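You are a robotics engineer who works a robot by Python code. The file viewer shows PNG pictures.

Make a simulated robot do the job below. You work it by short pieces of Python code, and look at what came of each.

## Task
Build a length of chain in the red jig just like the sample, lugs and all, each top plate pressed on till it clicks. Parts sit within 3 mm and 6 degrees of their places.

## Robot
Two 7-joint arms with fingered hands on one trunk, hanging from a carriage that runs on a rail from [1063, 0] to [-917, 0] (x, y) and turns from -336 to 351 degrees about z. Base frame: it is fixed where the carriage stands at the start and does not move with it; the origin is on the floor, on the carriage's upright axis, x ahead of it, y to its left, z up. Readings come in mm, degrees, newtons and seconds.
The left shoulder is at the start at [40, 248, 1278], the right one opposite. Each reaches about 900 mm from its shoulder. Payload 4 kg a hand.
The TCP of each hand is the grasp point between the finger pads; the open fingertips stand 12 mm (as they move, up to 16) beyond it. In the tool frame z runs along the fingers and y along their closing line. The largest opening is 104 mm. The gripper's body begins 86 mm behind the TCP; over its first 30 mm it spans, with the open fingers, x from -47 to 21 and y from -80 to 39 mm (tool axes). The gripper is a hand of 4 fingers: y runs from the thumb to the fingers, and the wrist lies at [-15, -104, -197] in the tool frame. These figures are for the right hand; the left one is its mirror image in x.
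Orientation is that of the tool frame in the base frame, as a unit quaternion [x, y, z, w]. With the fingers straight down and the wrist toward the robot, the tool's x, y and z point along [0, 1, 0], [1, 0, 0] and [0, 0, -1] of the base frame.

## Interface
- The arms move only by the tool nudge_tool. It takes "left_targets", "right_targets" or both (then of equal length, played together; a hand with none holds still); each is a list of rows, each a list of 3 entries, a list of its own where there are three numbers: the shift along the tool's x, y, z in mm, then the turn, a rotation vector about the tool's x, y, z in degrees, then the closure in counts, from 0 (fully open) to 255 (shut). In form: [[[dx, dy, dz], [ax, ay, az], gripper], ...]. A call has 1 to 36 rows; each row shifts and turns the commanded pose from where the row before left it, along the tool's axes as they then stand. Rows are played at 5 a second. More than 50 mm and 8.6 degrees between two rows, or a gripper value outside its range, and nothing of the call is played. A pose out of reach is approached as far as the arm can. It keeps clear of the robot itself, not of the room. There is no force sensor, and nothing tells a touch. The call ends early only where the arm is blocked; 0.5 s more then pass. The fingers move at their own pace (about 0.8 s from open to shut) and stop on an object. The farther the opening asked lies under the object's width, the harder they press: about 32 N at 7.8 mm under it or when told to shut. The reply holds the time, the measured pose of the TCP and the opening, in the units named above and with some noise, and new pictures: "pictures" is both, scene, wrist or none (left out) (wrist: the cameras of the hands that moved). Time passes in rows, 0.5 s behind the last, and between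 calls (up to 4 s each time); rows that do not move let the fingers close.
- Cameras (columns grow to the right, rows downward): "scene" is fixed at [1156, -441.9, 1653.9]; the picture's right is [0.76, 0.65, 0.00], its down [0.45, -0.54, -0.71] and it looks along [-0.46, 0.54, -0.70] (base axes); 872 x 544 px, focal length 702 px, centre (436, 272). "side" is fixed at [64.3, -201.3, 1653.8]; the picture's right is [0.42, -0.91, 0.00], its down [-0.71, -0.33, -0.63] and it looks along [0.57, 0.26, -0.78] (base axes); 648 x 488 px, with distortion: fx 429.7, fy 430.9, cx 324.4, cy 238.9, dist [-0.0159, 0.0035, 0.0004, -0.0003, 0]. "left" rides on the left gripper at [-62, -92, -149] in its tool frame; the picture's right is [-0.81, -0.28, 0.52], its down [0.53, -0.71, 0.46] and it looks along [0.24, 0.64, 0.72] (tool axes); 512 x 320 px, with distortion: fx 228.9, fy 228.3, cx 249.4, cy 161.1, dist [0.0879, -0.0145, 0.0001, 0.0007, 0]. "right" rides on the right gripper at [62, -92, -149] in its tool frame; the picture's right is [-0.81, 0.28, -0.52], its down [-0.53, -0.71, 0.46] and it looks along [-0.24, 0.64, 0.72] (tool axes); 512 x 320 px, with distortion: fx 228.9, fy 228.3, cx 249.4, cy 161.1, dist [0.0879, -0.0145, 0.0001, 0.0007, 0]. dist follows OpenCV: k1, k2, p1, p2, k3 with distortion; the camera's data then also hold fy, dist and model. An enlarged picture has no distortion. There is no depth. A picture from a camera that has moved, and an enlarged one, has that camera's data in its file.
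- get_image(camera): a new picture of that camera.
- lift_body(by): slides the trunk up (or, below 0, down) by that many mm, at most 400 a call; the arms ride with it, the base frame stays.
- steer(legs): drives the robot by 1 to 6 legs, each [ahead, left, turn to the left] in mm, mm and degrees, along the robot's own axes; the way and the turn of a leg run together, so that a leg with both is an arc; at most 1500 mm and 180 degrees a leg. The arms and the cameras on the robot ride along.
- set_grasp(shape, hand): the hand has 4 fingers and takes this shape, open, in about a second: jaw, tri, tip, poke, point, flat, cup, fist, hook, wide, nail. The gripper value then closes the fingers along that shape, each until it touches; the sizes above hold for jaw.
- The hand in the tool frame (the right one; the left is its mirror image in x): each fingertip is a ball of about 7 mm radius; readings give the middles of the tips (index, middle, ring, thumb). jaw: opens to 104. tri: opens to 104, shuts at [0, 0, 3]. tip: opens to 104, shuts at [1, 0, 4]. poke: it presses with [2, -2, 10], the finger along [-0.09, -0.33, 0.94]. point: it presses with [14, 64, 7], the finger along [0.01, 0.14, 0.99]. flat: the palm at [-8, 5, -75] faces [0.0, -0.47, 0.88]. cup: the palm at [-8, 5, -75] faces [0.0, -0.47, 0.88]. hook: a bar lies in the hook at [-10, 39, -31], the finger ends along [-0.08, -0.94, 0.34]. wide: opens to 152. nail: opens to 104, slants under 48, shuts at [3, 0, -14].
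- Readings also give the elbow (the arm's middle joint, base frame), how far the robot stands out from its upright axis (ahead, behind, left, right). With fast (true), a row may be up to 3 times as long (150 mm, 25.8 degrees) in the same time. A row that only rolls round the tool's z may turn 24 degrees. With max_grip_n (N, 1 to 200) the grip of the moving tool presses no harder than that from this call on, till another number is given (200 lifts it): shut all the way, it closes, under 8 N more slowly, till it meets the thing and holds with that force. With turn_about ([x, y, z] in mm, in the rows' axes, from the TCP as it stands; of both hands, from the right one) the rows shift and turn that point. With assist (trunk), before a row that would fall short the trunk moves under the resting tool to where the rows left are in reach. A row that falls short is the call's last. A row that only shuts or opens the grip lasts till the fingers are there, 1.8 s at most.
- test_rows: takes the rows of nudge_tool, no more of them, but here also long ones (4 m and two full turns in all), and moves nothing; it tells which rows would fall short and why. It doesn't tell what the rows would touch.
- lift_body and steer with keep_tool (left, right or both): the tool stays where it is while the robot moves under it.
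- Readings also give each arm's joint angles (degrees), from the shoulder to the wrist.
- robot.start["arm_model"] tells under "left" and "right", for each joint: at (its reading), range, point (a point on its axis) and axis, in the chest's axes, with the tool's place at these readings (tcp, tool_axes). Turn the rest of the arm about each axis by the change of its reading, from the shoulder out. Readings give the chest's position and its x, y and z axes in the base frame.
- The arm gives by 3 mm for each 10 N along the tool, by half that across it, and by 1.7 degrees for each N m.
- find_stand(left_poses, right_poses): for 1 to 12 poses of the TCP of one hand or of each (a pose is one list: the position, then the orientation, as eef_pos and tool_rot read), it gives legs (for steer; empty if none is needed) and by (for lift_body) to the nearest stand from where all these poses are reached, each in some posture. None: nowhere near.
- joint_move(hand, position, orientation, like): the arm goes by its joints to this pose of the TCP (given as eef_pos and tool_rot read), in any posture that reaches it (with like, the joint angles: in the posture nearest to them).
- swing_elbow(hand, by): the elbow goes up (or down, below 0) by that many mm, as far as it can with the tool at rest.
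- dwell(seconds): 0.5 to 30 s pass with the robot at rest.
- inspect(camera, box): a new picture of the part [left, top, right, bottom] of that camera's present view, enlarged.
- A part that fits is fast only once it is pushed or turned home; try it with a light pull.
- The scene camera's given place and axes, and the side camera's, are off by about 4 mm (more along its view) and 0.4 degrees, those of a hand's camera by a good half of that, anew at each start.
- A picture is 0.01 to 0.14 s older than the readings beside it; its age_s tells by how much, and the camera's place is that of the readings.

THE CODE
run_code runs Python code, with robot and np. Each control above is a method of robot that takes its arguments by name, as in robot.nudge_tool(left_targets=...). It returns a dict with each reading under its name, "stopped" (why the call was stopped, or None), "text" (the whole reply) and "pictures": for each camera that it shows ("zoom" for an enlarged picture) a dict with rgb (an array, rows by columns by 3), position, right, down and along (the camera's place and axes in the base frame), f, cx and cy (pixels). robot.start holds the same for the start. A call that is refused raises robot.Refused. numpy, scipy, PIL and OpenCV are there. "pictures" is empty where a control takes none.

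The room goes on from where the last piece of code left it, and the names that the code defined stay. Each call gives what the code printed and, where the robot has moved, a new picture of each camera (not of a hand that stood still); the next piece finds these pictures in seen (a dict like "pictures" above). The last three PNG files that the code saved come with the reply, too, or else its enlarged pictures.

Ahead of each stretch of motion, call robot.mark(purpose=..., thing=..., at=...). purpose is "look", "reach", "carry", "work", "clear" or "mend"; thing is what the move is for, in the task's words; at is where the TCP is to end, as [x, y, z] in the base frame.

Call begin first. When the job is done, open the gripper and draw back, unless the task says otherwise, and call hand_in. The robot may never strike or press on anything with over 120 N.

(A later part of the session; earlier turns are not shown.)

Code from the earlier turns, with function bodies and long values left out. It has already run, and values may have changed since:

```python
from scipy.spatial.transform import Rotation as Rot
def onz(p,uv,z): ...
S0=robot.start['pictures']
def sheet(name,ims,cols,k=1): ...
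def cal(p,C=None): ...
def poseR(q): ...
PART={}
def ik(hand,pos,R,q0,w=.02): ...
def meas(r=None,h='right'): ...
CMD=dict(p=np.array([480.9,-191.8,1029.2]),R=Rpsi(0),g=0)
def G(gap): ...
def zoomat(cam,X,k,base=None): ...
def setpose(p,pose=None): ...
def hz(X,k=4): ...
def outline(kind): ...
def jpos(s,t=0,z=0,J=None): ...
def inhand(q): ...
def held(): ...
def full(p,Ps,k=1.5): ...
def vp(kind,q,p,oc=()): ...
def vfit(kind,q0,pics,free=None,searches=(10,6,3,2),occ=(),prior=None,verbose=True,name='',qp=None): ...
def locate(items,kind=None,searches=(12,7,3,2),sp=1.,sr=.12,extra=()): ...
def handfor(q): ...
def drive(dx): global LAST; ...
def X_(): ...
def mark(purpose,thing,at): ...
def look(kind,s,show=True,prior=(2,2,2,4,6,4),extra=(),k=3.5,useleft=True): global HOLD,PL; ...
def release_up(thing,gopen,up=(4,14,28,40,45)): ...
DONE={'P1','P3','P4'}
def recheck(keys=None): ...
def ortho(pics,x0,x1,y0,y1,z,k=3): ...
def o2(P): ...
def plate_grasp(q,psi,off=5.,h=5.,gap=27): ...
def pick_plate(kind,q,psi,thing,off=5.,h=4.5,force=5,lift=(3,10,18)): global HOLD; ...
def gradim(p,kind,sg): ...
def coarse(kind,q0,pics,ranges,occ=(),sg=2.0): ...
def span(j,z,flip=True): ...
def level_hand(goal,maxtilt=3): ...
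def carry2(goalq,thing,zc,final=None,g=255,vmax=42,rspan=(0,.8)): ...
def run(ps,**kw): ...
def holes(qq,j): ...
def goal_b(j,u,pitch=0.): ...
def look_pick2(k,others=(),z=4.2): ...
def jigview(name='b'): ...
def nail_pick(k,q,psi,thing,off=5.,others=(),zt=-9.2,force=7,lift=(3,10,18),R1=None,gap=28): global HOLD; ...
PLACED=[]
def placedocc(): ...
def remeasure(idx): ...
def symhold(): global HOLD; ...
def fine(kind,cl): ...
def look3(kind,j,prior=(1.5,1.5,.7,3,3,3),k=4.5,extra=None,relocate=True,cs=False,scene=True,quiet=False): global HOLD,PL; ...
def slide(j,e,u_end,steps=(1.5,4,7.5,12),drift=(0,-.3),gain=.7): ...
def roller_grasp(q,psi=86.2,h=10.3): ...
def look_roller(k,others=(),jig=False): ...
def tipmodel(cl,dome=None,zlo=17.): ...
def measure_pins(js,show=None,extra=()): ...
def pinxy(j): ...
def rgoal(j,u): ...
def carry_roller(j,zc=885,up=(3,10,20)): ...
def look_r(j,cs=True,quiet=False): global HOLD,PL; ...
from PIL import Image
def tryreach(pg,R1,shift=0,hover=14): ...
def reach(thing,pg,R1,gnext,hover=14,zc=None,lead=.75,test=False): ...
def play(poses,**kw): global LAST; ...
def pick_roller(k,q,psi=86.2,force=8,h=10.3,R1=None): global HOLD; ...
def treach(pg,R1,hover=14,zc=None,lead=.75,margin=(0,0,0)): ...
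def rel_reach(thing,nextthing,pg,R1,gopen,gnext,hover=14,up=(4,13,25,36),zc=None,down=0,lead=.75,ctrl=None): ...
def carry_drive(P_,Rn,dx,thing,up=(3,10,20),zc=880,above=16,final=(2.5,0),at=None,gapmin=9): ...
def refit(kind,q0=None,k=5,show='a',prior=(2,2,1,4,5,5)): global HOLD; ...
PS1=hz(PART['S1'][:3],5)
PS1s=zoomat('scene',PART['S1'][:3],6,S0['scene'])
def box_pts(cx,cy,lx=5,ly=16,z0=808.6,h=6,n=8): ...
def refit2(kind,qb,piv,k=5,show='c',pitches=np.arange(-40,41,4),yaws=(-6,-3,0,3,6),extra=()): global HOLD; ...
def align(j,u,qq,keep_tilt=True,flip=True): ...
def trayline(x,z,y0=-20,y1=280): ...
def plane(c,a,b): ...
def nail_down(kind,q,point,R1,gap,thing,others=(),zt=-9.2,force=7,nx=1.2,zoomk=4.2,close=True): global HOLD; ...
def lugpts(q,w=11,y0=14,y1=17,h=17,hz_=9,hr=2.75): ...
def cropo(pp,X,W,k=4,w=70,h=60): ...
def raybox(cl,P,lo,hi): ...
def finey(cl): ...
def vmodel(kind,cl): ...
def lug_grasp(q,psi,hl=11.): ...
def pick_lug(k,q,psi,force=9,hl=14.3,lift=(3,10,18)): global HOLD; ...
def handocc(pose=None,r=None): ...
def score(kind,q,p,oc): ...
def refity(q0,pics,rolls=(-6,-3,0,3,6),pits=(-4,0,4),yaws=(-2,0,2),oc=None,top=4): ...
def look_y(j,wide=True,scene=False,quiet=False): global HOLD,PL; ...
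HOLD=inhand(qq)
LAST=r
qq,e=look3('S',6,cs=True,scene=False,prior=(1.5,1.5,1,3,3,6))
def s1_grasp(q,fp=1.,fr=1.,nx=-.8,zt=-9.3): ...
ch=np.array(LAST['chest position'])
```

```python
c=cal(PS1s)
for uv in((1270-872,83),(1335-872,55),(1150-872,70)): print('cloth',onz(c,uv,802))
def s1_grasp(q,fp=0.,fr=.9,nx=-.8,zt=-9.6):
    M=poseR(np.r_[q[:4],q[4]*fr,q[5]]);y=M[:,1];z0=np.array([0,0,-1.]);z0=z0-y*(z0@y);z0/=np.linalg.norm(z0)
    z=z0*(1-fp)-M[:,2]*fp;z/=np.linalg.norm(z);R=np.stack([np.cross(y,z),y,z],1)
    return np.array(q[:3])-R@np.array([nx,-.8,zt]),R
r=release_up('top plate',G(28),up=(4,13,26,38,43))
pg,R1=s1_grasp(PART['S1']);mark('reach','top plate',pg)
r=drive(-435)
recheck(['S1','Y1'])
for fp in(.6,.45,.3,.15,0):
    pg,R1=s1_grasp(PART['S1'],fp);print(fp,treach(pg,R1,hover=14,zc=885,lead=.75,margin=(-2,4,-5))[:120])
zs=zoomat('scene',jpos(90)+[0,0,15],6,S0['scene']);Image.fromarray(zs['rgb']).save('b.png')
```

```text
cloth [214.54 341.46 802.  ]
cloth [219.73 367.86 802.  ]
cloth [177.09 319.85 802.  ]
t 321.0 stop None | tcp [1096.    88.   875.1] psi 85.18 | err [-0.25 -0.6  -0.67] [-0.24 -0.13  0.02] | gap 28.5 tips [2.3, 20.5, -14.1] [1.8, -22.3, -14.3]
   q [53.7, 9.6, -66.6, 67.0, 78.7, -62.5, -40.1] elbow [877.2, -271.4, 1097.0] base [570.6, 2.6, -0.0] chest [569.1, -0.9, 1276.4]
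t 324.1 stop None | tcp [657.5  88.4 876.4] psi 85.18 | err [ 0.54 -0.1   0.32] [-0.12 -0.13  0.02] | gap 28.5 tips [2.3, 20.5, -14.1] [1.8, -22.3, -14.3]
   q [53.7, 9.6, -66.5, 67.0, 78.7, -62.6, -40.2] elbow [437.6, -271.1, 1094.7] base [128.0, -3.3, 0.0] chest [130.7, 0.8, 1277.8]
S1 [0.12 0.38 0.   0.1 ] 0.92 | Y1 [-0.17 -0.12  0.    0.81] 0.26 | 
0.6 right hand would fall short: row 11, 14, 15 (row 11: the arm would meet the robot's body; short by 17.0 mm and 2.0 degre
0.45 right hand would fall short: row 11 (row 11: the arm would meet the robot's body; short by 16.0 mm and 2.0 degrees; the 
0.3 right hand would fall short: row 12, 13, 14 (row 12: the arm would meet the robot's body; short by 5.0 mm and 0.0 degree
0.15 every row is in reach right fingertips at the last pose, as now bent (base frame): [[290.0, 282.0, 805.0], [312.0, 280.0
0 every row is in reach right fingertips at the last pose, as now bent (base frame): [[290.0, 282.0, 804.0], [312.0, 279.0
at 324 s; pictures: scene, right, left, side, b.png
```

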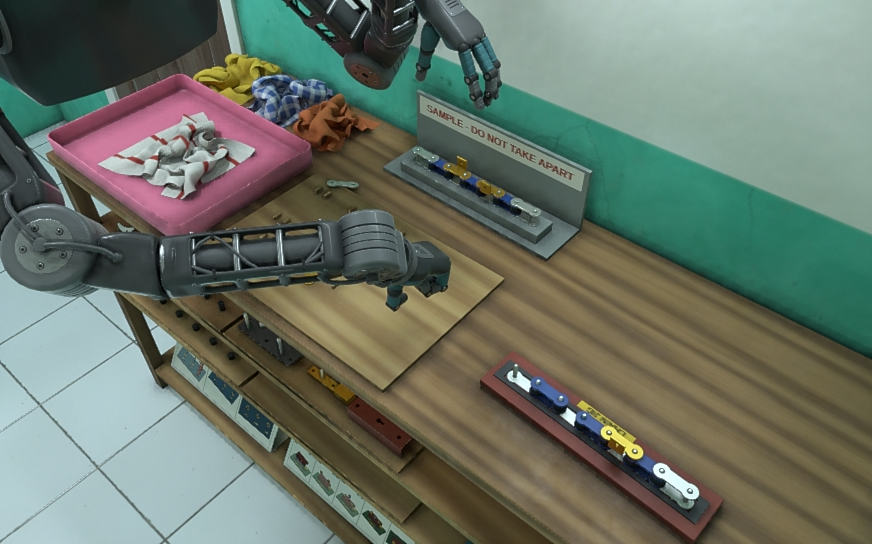

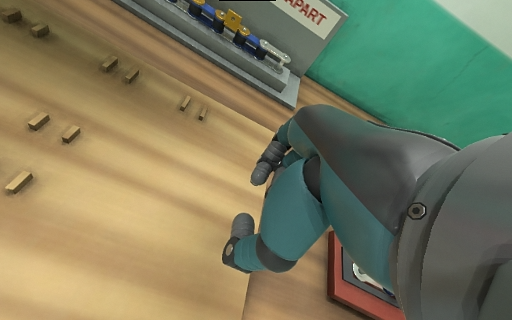

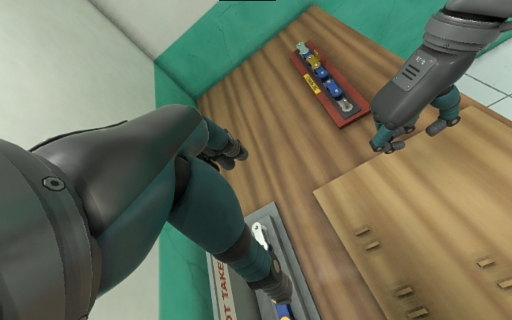

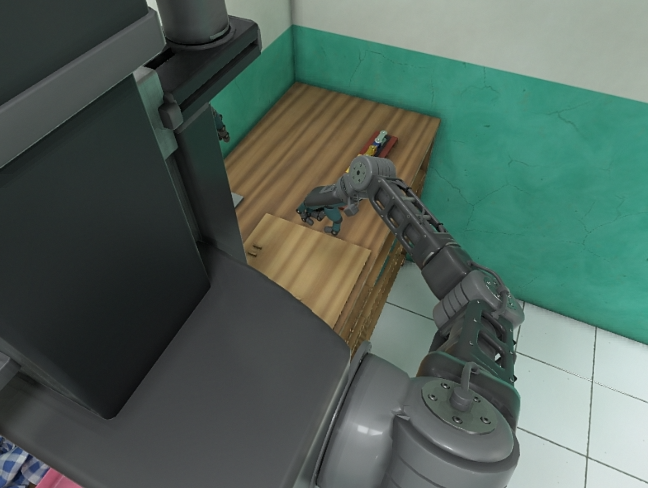

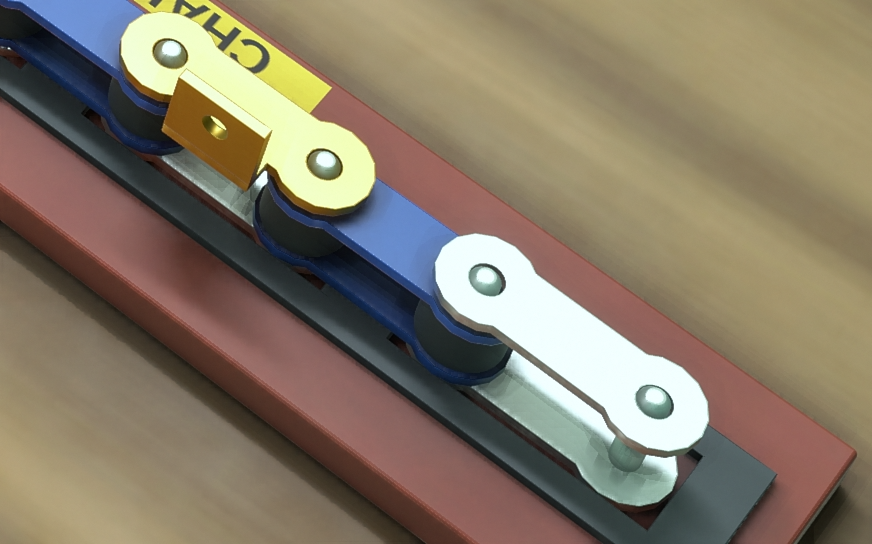

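```python
pg,R1=s1_grasp(PART['S1'],0.)
r=reach('top plate',pg,R1,G(28),hover=12,zc=878)
p=hz(PART['S1'][:3],4.2);zs=zoomat('scene',PART['S1'][:3],6,S0['scene'])
print(PART['S1'])
locate([('s',PART['S1'],p)],sp=1.5)
q=vfit('s',PART['S1'],[p,zs,PS1],occ=handocc(),searches=(4,2),prior=[1,1,.5,1,1,1]);print(q-PART['S1'])
sheet('a',[full(p,[vp('s',q,p,handocc())],1.7),full(zs,[vp('s',q,zs,handocc())],1)],2)
```

```text
t 327.5 stop None | tcp [310.6 265.6 812.4] psi 142.79 | err [ 0.22 -1.71 -0.58] [-0.31 -0.12  0.05] | gap 28.5 tips [2.3, 20.5, -14.1] [1.8, -22.3, -14.3]
   q [43.9, -18.7, -94.3, 71.7, 67.1, -70.3, -53.7] elbow [374.0, -115.3, 1061.6] base [127.8, -3.3, 0.0] chest [130.3, 0.5, 1277.3]
[310.25 268.41 810.58  50.41 -10.7   13.66]
true-cmd [ 1.45 -0.09  0.44 -0.    0.01 -0.01] good 58/74 sd [0.07 0.15 0.34] | reading-true [-1.34 -0.76 -0.73]
s [310.5  268.05 811.59  50.24 -10.85  13.33] good ['46/75', '61/178', '229/264'] sd [0.04 0.04 0.03 0.14 0.11 0.07]
[ 0.24 -0.36  1.02 -0.17 -0.15 -0.33]
at 328 s; pictures: scene, right, side, a.png
```

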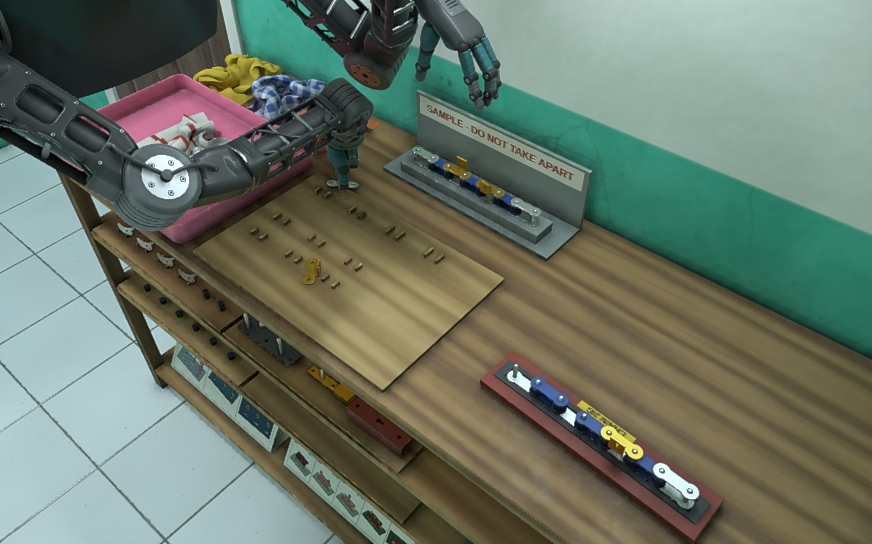

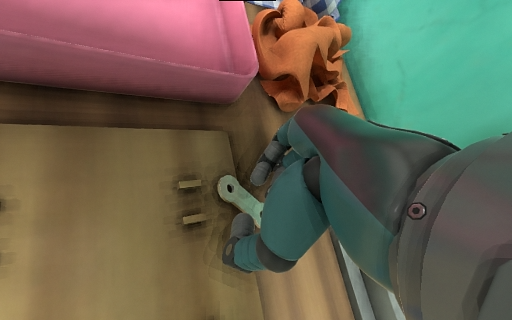

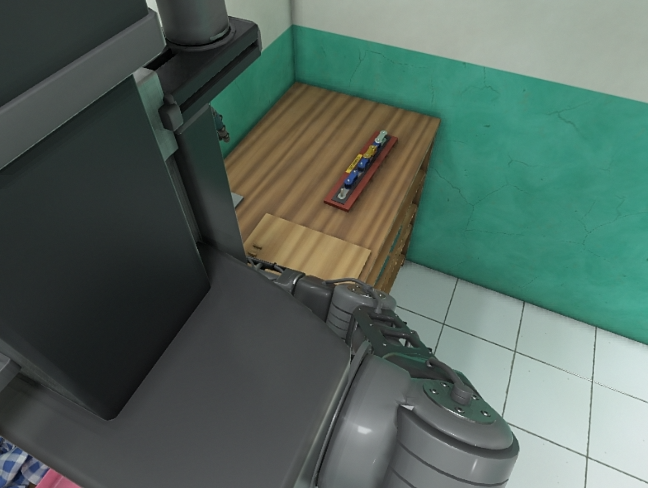

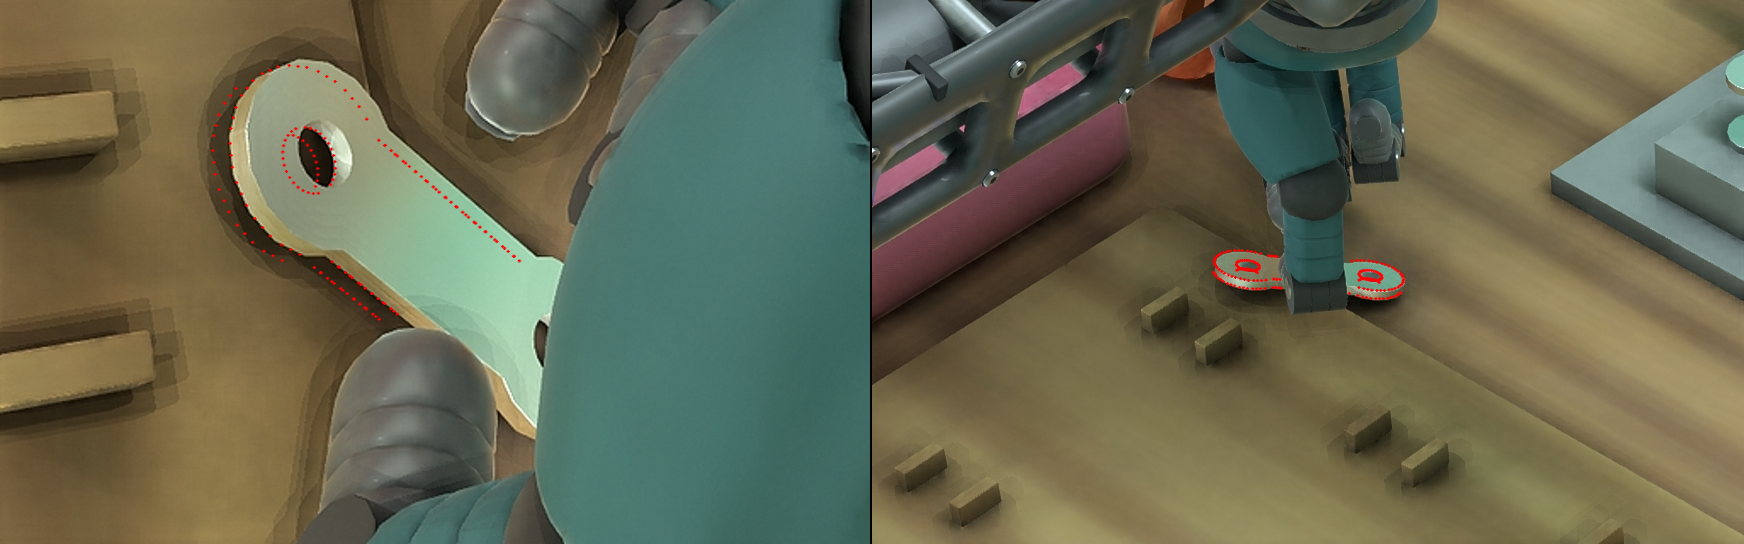

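```python
q=vfit('s',PART['S1'],[PS1,PS1s],searches=(4,3,2),prior=[1,1,1,2,2,2])
M=poseR(q);P,_=outline('S');W=(P-[0,0,2.7])@M.T+q[:3];print('lowest',W[:,2].min())
e_=[(np.array([x,y,-2.7])@M.T+q[:3]) for x in np.linspace(-30,30,121) for y in(-8.5,0,8.5)];print('underside at the board edge',[round(v[2],1) for v in e_ if abs(v[1]-264.2)<.25])
CMD['p'],CMD['R']=meas()[0],R1;setpose(p)
q1=coarse('s',q,[p],{0:(4,.3),1:(4,.3)},handocc(),sg=1.5)
q2=vfit('s',q1,[p],free=[0,1,2],occ=handocc(),searches=(4,3,2),prior=[3,3,1.5]);print(q2-q)
q3=vfit('s',q2,[p],occ=handocc(),searches=(3,2),prior=[3,3,1.5,2,2,2]);print(q3-q)
sheet('a',[full(p,[vp('s',q2,p,handocc())]+[box_pts(x,224) for x in(289.8,314.8)],1.7),full(PS1,[vp('s',q,PS1)]+[box_pts(x,224) for x in(289.8,314.8)],1.7)],2)
```

```text
s [311.31 267.77 811.71  49.7  -10.92  13.22] good ['85/262', '221/280'] sd [0.06 0.07 0.05 0.19 0.13 0.09]
lowest 801.3584801331345
underside at the board edge [np.float64(810.0), np.float64(810.0), np.float64(809.9), np.float64(810.0)]
s [308.85 268.93 811.72  49.7  -10.92  13.22] good ['151/165'] sd [0.06 0.12 0.27]
[-2.45  1.16  0.01  0.    0.    0.  ]
s [308.76 269.13 811.5   50.24 -10.91  13.06] good ['161/165'] sd [0.11 0.2  0.43 0.23 0.26 0.4 ]
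[-2.55  1.36 -0.21  0.54  0.01 -0.16]
at 328 s; pictures: a.png
```

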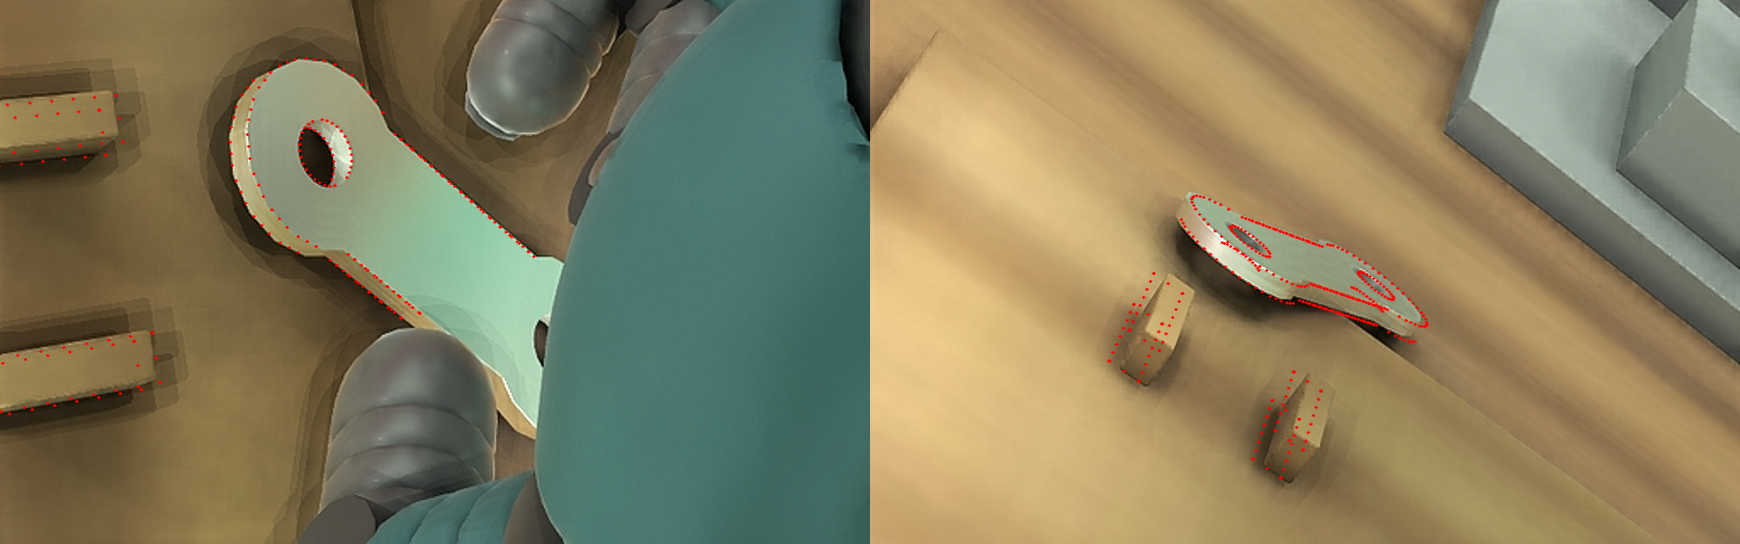

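```python
qS=np.r_[PART['S1'][:3],q3[3:]];CMD['p']=CMD['p']+qS[:3]-q3[:3]
pg,R1=s1_grasp(qS,0.);d=CMD['p']-pg;print(d);mark('reach','top plate',pg)
r=run([(pg+d*[a,a,0]+[0,0,.8+(d[2]-.8)*b],R1,G(28)) for a,b in((.3,.8),(0,.42),(0,.12),(0,0))])
p=hz(qS[:3],4.8);zs=zoomat('scene',qS[:3],6,S0['scene'])
q1=coarse('s',qS,[p],{0:(3,.3),1:(3,.3)},handocc(),sg=1.5)
q2=vfit('s',q1,[p],occ=handocc(),searches=(4,3,2),prior=[3,3,1.,.5,.5,.5]);print(q2-qS,'in tool',inhand(q2)[0])
sheet('a',[full(p,[vp('s',q2,p,handocc())],1.7),cropo(zs,qS[:3],[vp('s',qS,zs,handocc())],3,130,90)],2)
```

```text
[ 1.69 -2.4  10.5 ]
t 328.7 stop None | tcp [308.6 267.4 801.5] psi 142.79 | err [-1.81  0.11 -0.28] [-0.19  0.04  0.28] | gap 28.5 tips [2.3, 20.5, -14.1] [1.8, -22.3, -14.3]
   q [45.7, -19.7, -97.5, 69.5, 70.2, -67.0, -53.9] elbow [378.0, -109.1, 1068.2] base [127.8, -3.3, 0.0] chest [129.2, -0.8, 1278.0]
s [310.22 268.32 811.1   50.08 -10.93  13.25] good ['156/161'] sd [0.07 0.14 0.29 0.13 0.17 0.21]
[-0.04 -0.09  0.52 -0.15 -0.02  0.19] in tool [-0.71 -0.78 -9.32]
at 329 s; pictures: scene, right, side, a.png
```

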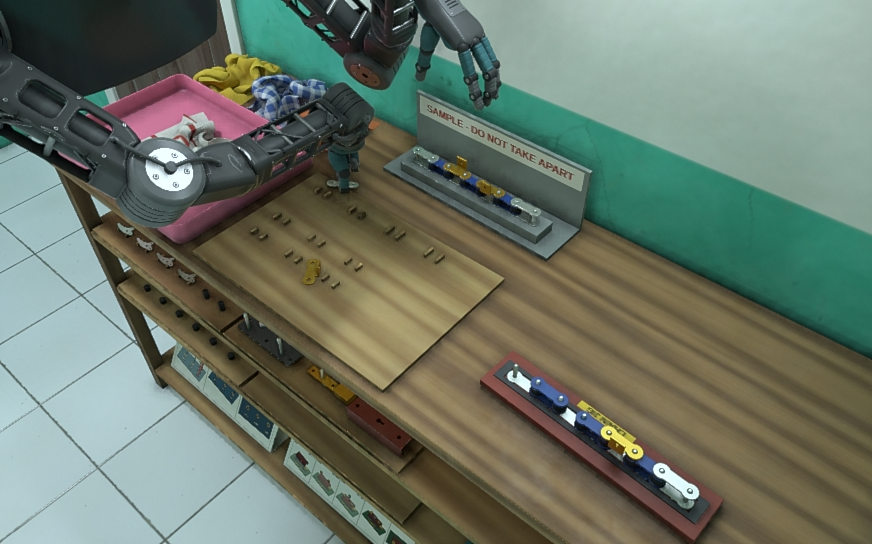

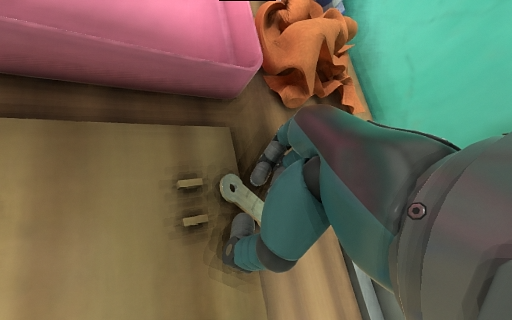

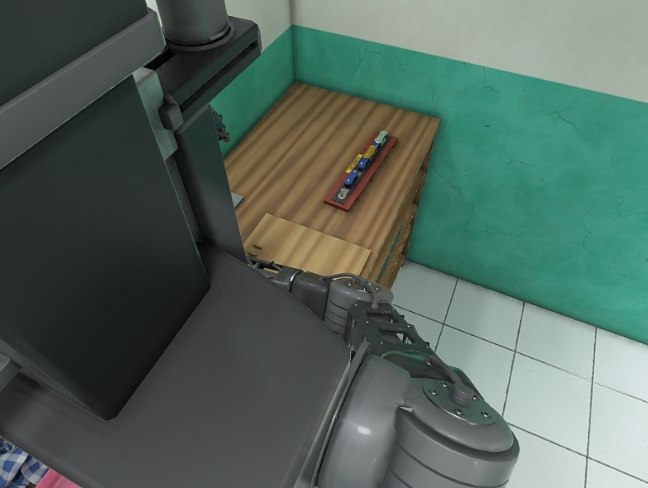

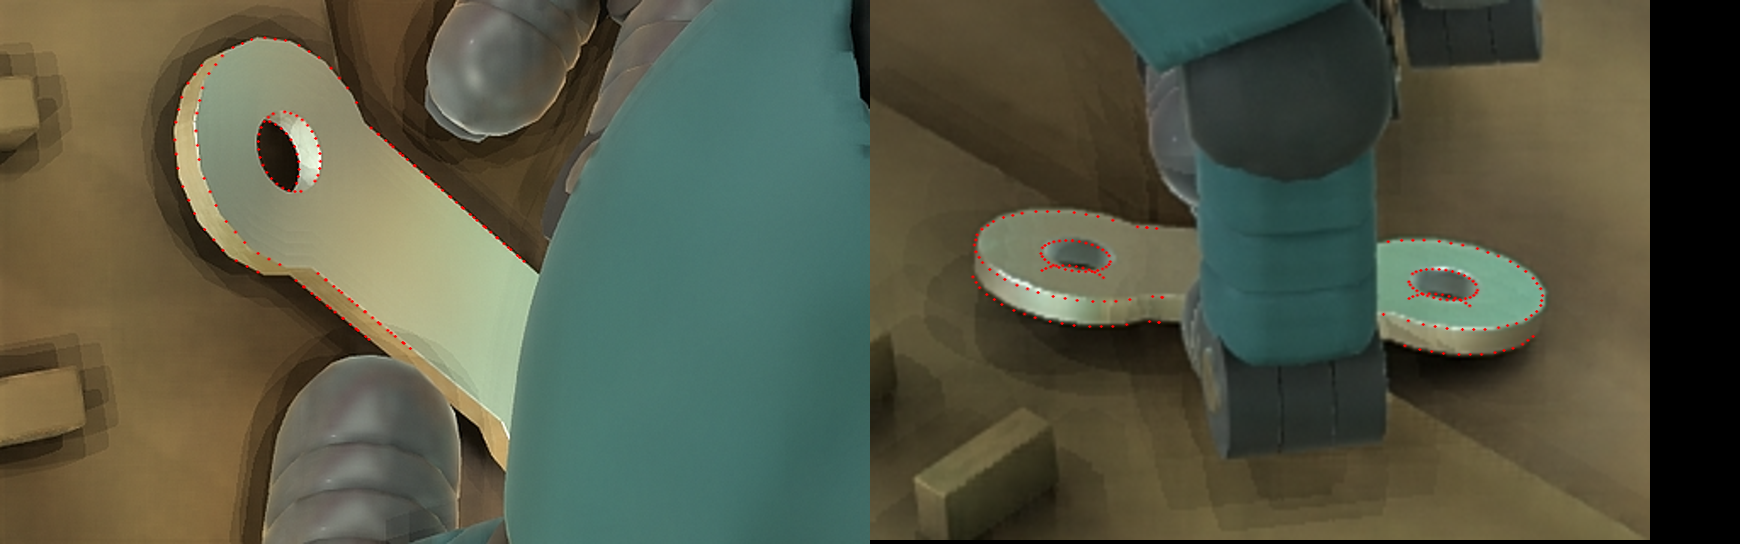

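```python
P1=CMD['p']+[0,0,-.2]
r=play([(P1,R1,255)]*2,max_grip_n=7)
qq=refit2('S',q2,0,pitches=np.arange(1,18,4),yaws=(-3,0,3),show='a')
```

```text
t 330.8 stop None | tcp [310.9 268.1 803. ] psi 142.78 | err [0.49 0.81 1.42] [-0.09  0.09  0.28] | gap 10.7 tips [2.0, 9.7, -12.4] [3.3, -17.7, -15.4]
   q [45.8, -19.7, -97.4, 69.6, 70.2, -67.1, -53.9] elbow [378.0, -109.1, 1068.2] base [127.8, -3.3, 0.0] chest [129.6, -0.7, 1278.0]
[(np.float64(0.44), [53.0, -11.0, 9.0]), (np.float64(0.32), [53.0, -11.0, 5.0]), (np.float64(0.28), [53.0, -11.0, 1.0]), (np.float64(0.28), [50.0, -11.0, 5.0])]
s [313.12 266.16 811.08  53.03  -8.14   9.85] good ['102/110'] sd [0.08 0.15 0.34 0.19 0.29 0.36]
hold [-0.76 -4.38 -8.89]
at 331 s; pictures: scene, right, side, a.png
```

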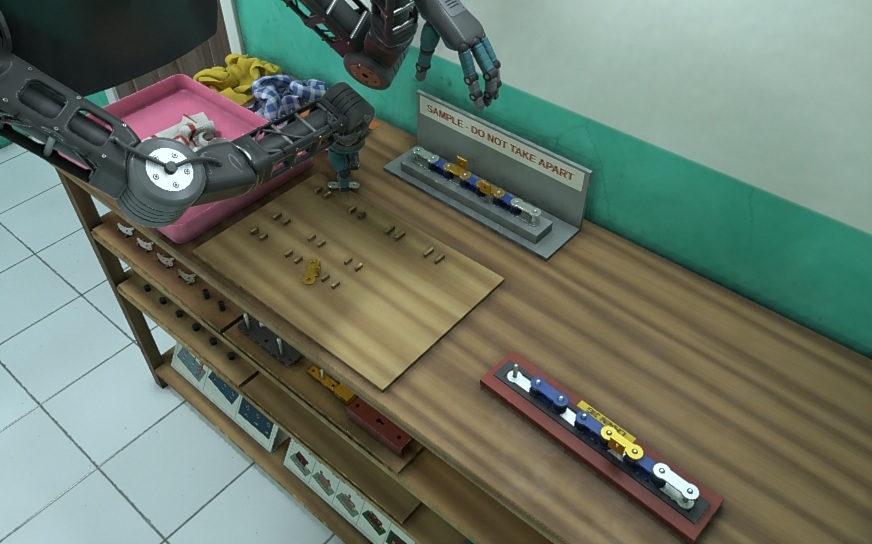

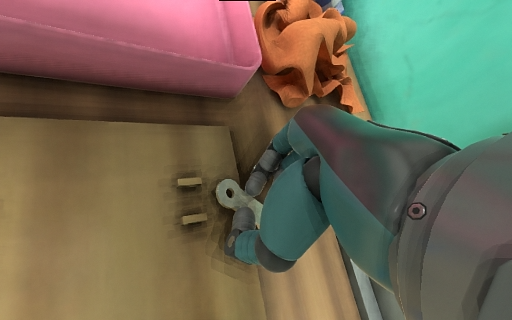

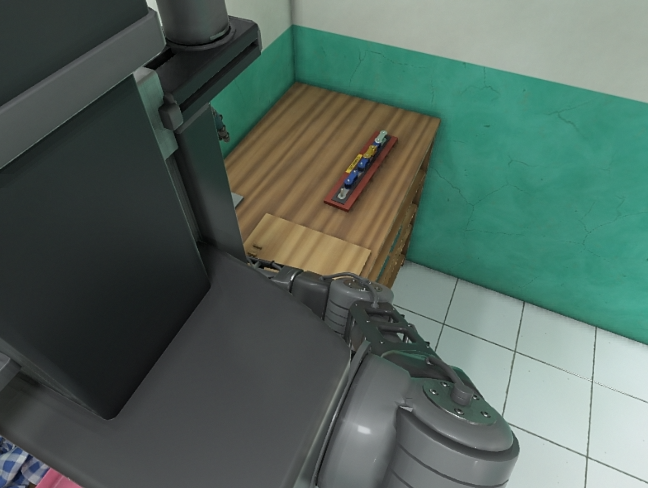

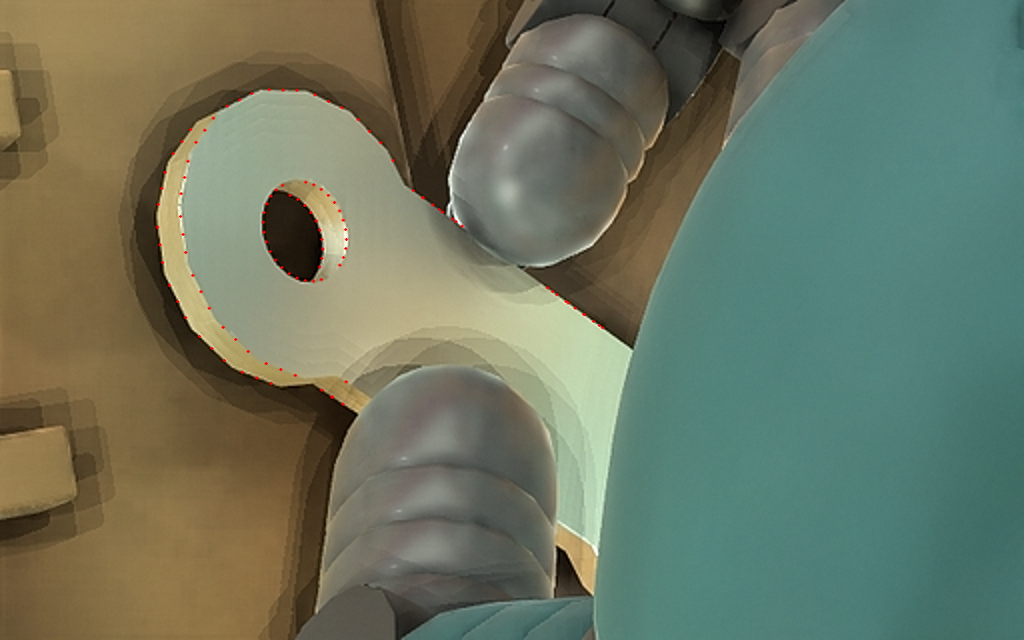

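```python
P1=CMD['p'].copy();mark('carry','top plate',P1+[0,0,20])
r=run([(P1+[0,-z*.1,z],R1,255) for z in(2,6,12,20)]);DONE.add('S1')
qq=refit2('S',held(),0,pitches=np.arange(-6,15,4),yaws=(-3,0,3),show='a')
print(np.degrees(Rot.from_matrix(HOLD[1]@np.diag([-1.,1,-1])).as_rotvec()))
```

```text
t 332.1 stop None | tcp [310.3 265.1 821.6] psi 142.79 | err [-0.11 -0.19  0.02] [-0.19  0.04  0.28] | gap 9.7 tips [2.0, 9.7, -12.4] [2.9, -17.5, -14.2]
   q [43.0, -18.4, -92.5, 73.2, 65.5, -72.4, -53.2] elbow [374.1, -117.6, 1060.9] base [127.8, -3.3, 0.0] chest [129.3, -0.8, 1278.3]
[(np.float64(0.78), [53.0, -8.0, 6.0]), (np.float64(0.76), [56.0, -8.0, 10.0]), (np.float64(0.7), [50.0, -8.0, 6.0]), (np.float64(0.64), [56.0, -8.0, 6.0])]
s [313.15 264.3  830.65  53.83  -7.75   7.84] good ['102/108'] sd [0.08 0.15 0.35 0.2  0.3  0.38]
hold [-0.89 -4.25 -8.48]
[-1.71  7.55 -2.52]
at 332 s; pictures: scene, right, side, a.png
```

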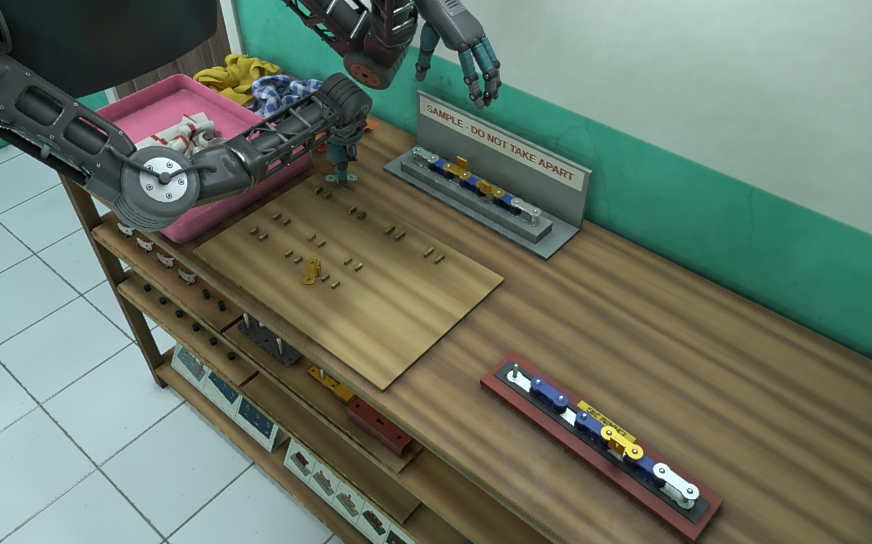

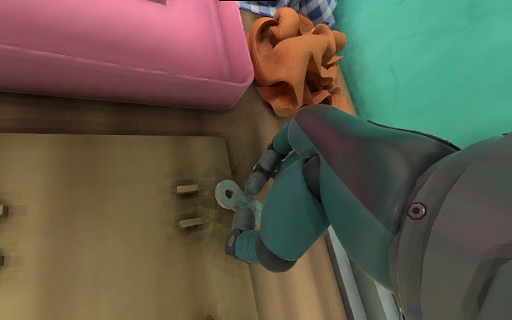

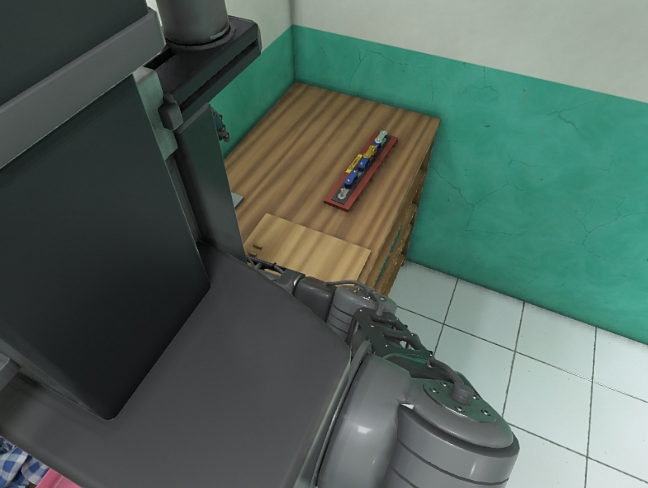

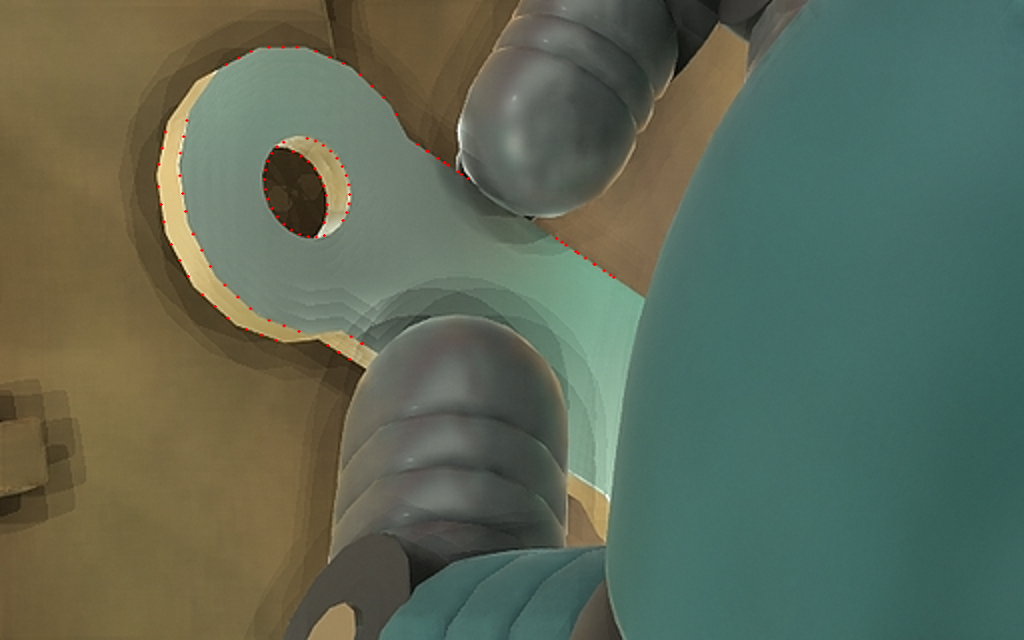

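```python
ZLO=20.5;measure_pins([1,2,3]);ZLO=12;measure_pins([0])
symhold()
g=goal_b(0,33);g[5]=-2
P_,Rn=handfor(g)
r=carry_drive(P_,Rn,185,'top plate',up=(),zc=868,above=20,at=P_-[0,0,11],gapmin=8)
qq,e=look3('S',0,cs=True,scene=False,prior=(1.5,1.5,.7,3,3,5))
```

```text
1 [-0.08  0.14] 2 [-0.12  0.04] 3 [0.02 0.01] | in jig: [[0.05, 0.65], [0.56, 0.63], [0.41, -0.63]]
0 [-0.01 -0.02] | in jig: [[0.03, -0.19]]
t 335.2 stop None | tcp [673.7 110.7 867.5] psi 85.10 | err [-0.4   3.7   3.35] [ 0.02 -0.22  0.23] | gap 11.2 tips [2.0, 9.7, -12.4] [1.8, -17.7, -14.8]
   q [53.3, 7.3, -68.9, 68.6, 66.3, -56.5, -37.2] elbow [436.6, -261.3, 1089.7] base [127.8, -3.3, 0.0] chest [129.3, -0.8, 1278.5]
t 337.0 stop None | tcp [859.1 110.3 867. ] psi 85.20 | err [-1.13  1.65  1.42] [-0.21 -0.1   0.33] | gap 11.1 tips [3.9, 10.2, -12.4] [1.8, -17.7, -14.8]
   q [53.3, 7.3, -68.9, 68.6, 66.3, -56.5, -37.2] elbow [624.5, -257.5, 1092.5] base [318.6, -0.7, 0.2] chest [314.9, 0.2, 1278.1]
t 338.2 stop None | tcp [858.7 109.1 845.2] psi 85.20 | err [-0.4   2.1   1.05] [-0.21 -0.1   0.33] | gap 11.1 tips [4.8, 10.2, -12.9] [1.8, -17.7, -14.8]
   q [51.8, 6.8, -69.3, 66.4, 66.1, -54.6, -39.1] elbow [619.4, -256.3, 1084.2] base [319.1, -0.7, 0.2] chest [315.1, 0.2, 1278.1]
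true-cmd [-0.54  1.22  0.29 -0.   -0.06  0.19] good 107/121 sd [0.06 0.09 0.22] | reading-true [ 0.35 -0.17  0.24]
left off [ 0.17  0.42  0.76 -0.   -0.07 -0.02] good 171/173 sd [0.17 0.22 0.29]
hand only [858.44 105.96 853.45 180.6    5.87   0.13] good ['84/115'] sd [0.15 0.17 0.31 0.27 0.33 0.41]
s [858.2  105.9  853.57 181.1    6.07  -0.59] good ['86/117', '83/84'] sd [0.04 0.04 0.06 0.12 0.23 0.19]
slip [-0.09  0.64  0.03] hold [-0.97 -3.61 -8.45]
hole underside - pin base (s,t,z): [-0.7   1.26 33.99] [-0.87  3.8  33.58]
at 338 s; pictures: scene, right, left, side, a.png
```

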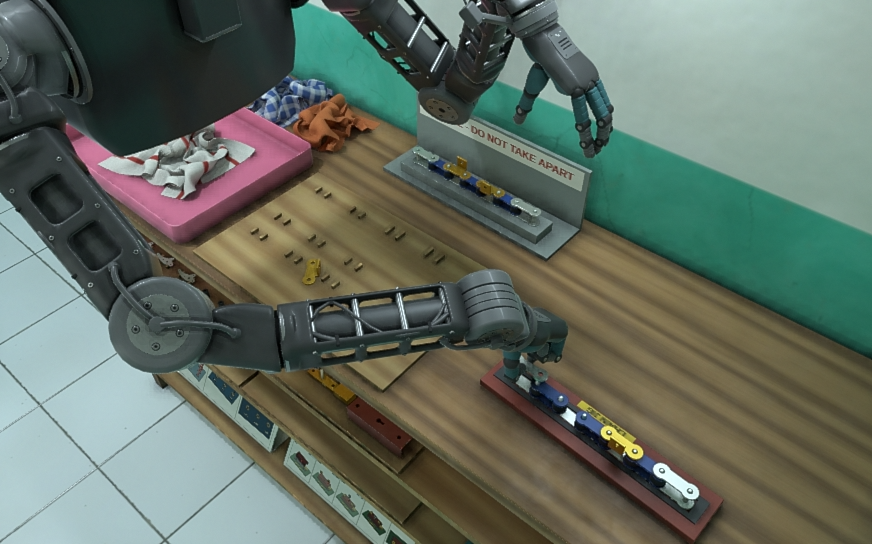

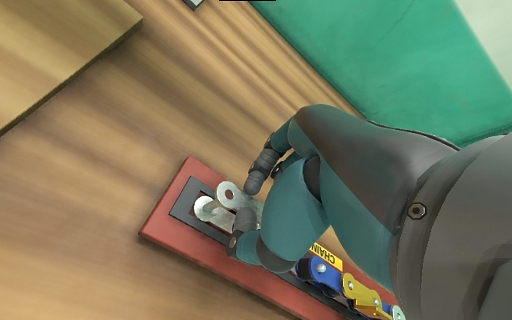

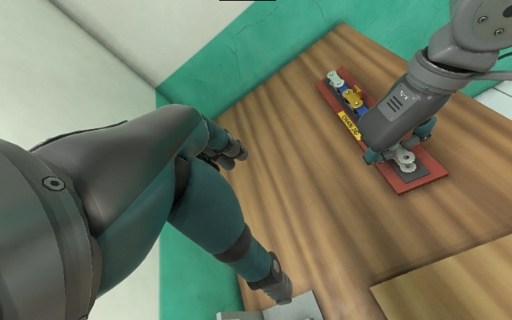

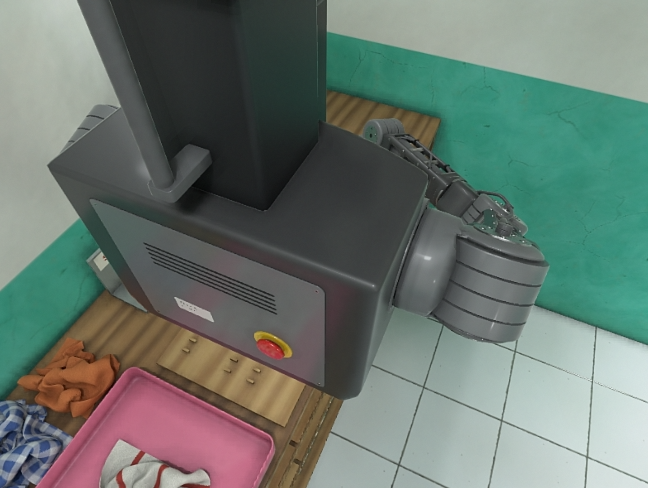

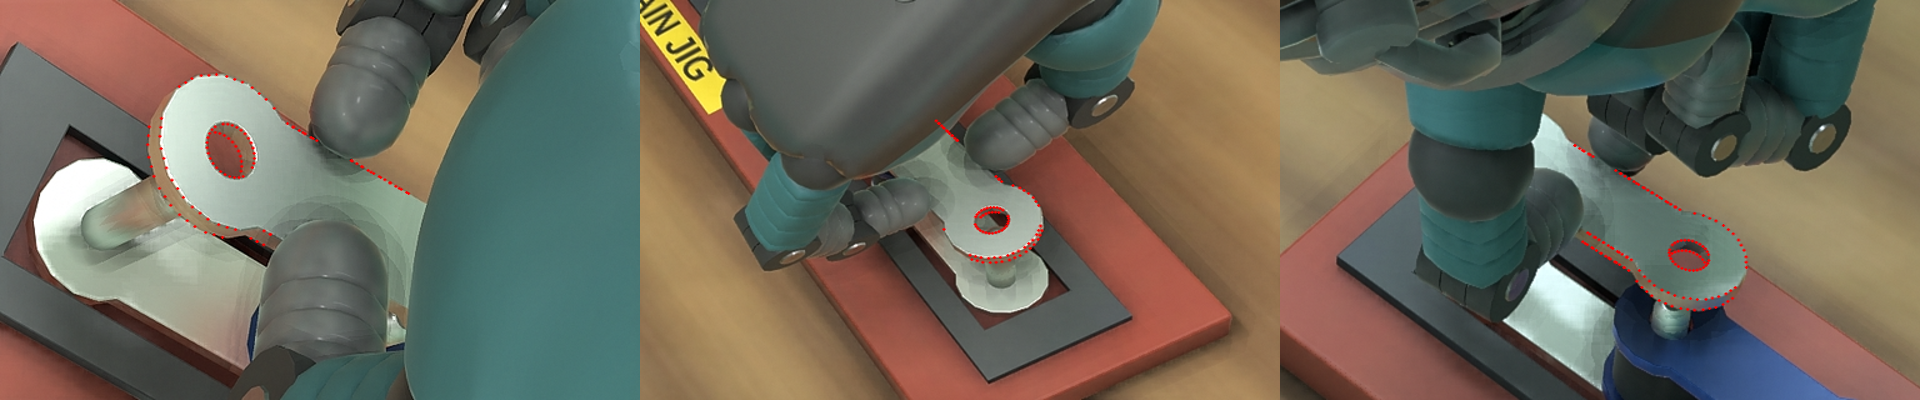

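```python
r=align(0,29.2,qq,keep_tilt=False)
qq,e=look3('S',0,cs=False,scene=True)
```

```text
t 339.6 stop None | tcp [859.6 106.5 841.6] psi 81.72 | err [ 0.31 -0.74  0.8 ] [-0.18 -0.39  0.31] | gap 10.6 tips [5.1, 9.2, -12.8] [3.2, -18.7, -14.5]
   q [48.1, 9.8, -67.0, 69.7, 66.3, -48.9, -38.7] elbow [605.3, -276.0, 1067.1] base [319.1, -0.7, 0.2] chest [315.0, 0.2, 1278.1]
true-cmd [ 0.06 -0.16 -0.18 -0.01 -0.05  0.12] good 94/122 sd [0.07 0.11 0.2 ] | reading-true [ 0.25 -0.58  0.99]
left off [ 0.18  0.33  0.68 -0.   -0.06 -0.02] good 189/189 sd [0.17 0.22 0.29]
hand only [858.6  102.08 848.52 176.12  -4.49   0.76] good ['77/106'] sd [0.16 0.2  0.3  0.32 0.37 0.4 ]
s [858.49 102.21 848.36 177.19  -5.23  -0.4 ] good ['73/111', '112/115', '112/139'] sd [0.03 0.02 0.03 0.08 0.18 0.12]
slip [ 0.3  -0.72  0.37] hold [-0.67 -4.33 -8.08]
hole underside - pin base (s,t,z): [-0.26 -0.46 28.72] [-0.29 -0.64 28.44]
at 340 s; pictures: scene, right, side, a.png
```

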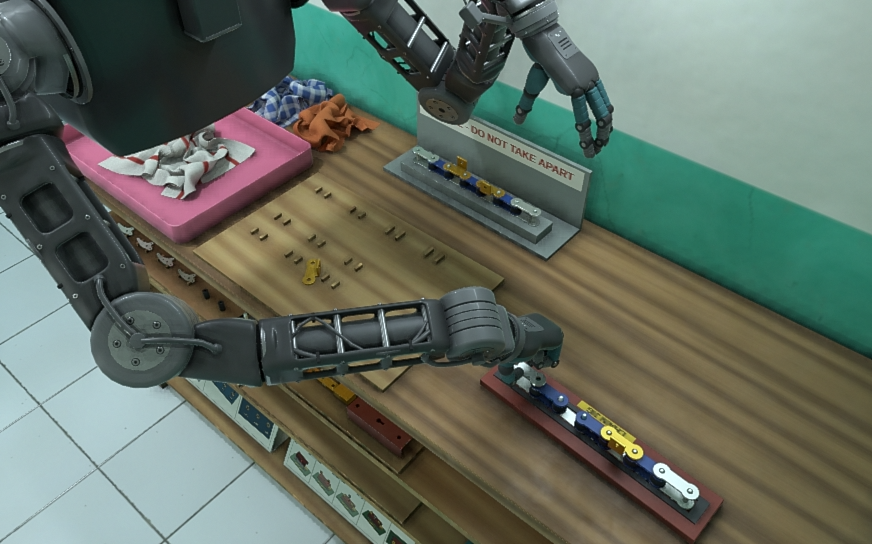

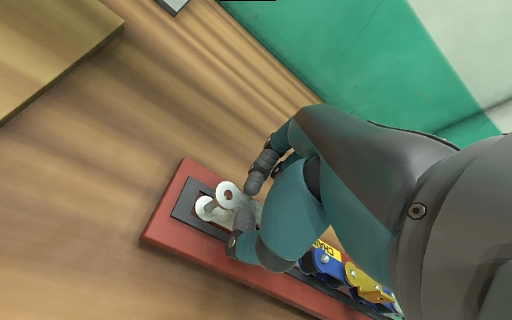

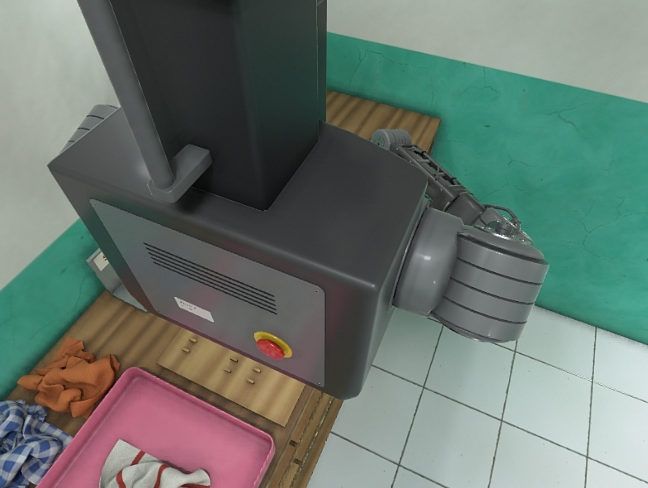

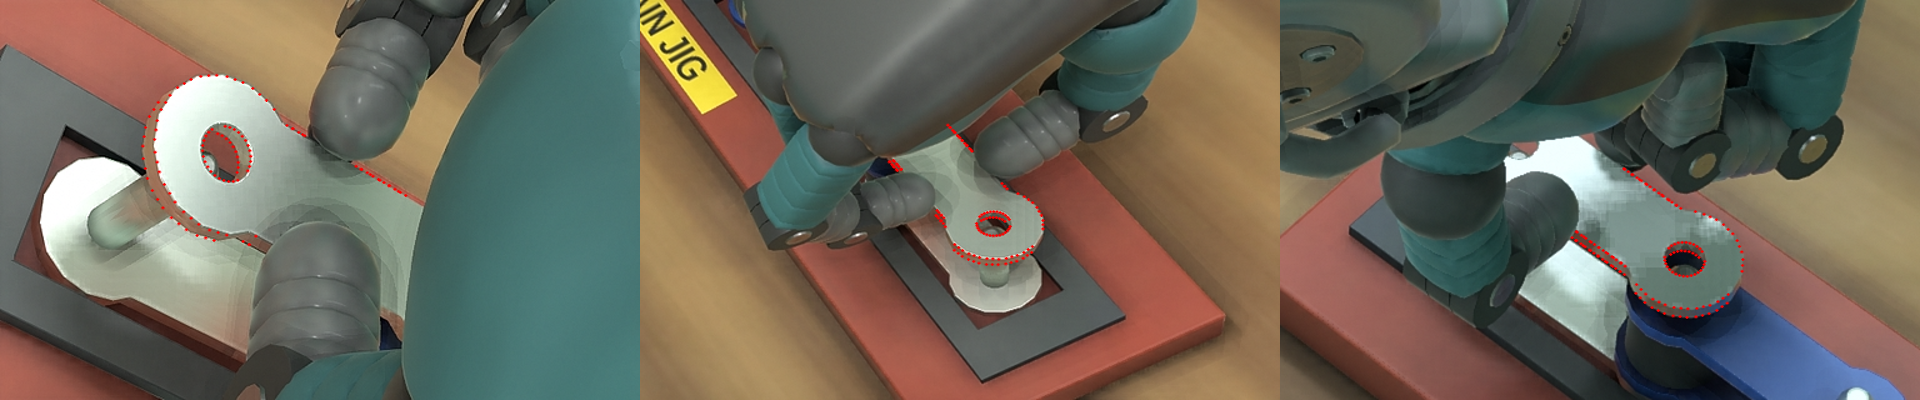

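```python
r=slide(0,e,21.1,steps=(.8,2.5,4.5),drift=(0,0),gain=.8)
qq,e=look3('S',0,cs=True,scene=True,prior=(1.5,1.5,1,3,6,6))
```

```text
t 340.7 stop None | tcp [858.5 107.7 834.1] psi 81.72 | err [-1.1   0.19  0.96] [-0.17 -0.34  0.18] | gap 10.7 tips [5.4, 10.1, -13.3] [3.8, -17.1, -15.3]
   q [47.7, 9.3, -67.1, 68.5, 66.4, -48.2, -39.5] elbow [604.7, -275.3, 1069.1] base [319.1, -0.7, 0.2] chest [315.2, 0.1, 1278.1]
true-cmd [ 0.08  0.41  0.31 -0.   -0.07  0.15] good 109/112 sd [0.07 0.11 0.2 ] | reading-true [-1.18 -0.22  0.65]
left off [ 0.04  0.5   0.85 -0.   -0.07 -0.03] good 190/190 sd [0.17 0.22 0.29]
hand only [859.08 103.78 841.34 176.18  -0.61   0.52] good ['74/86'] sd [0.19 0.25 0.37 0.35 0.36 0.43]
s [858.85 103.56 841.61 176.9   -1.03  -0.45] good ['66/87', '63/65', '116/119'] sd [0.03 0.04 0.05 0.12 0.16 0.18]
slip [ 0.02  0.54 -0.38] hold [-0.65 -3.79 -8.46]
hole underside - pin base (s,t,z): [ 0.    0.79 21.97] [-0.02  0.41 21.65]
at 341 s; pictures: scene, right, side, a.png
```

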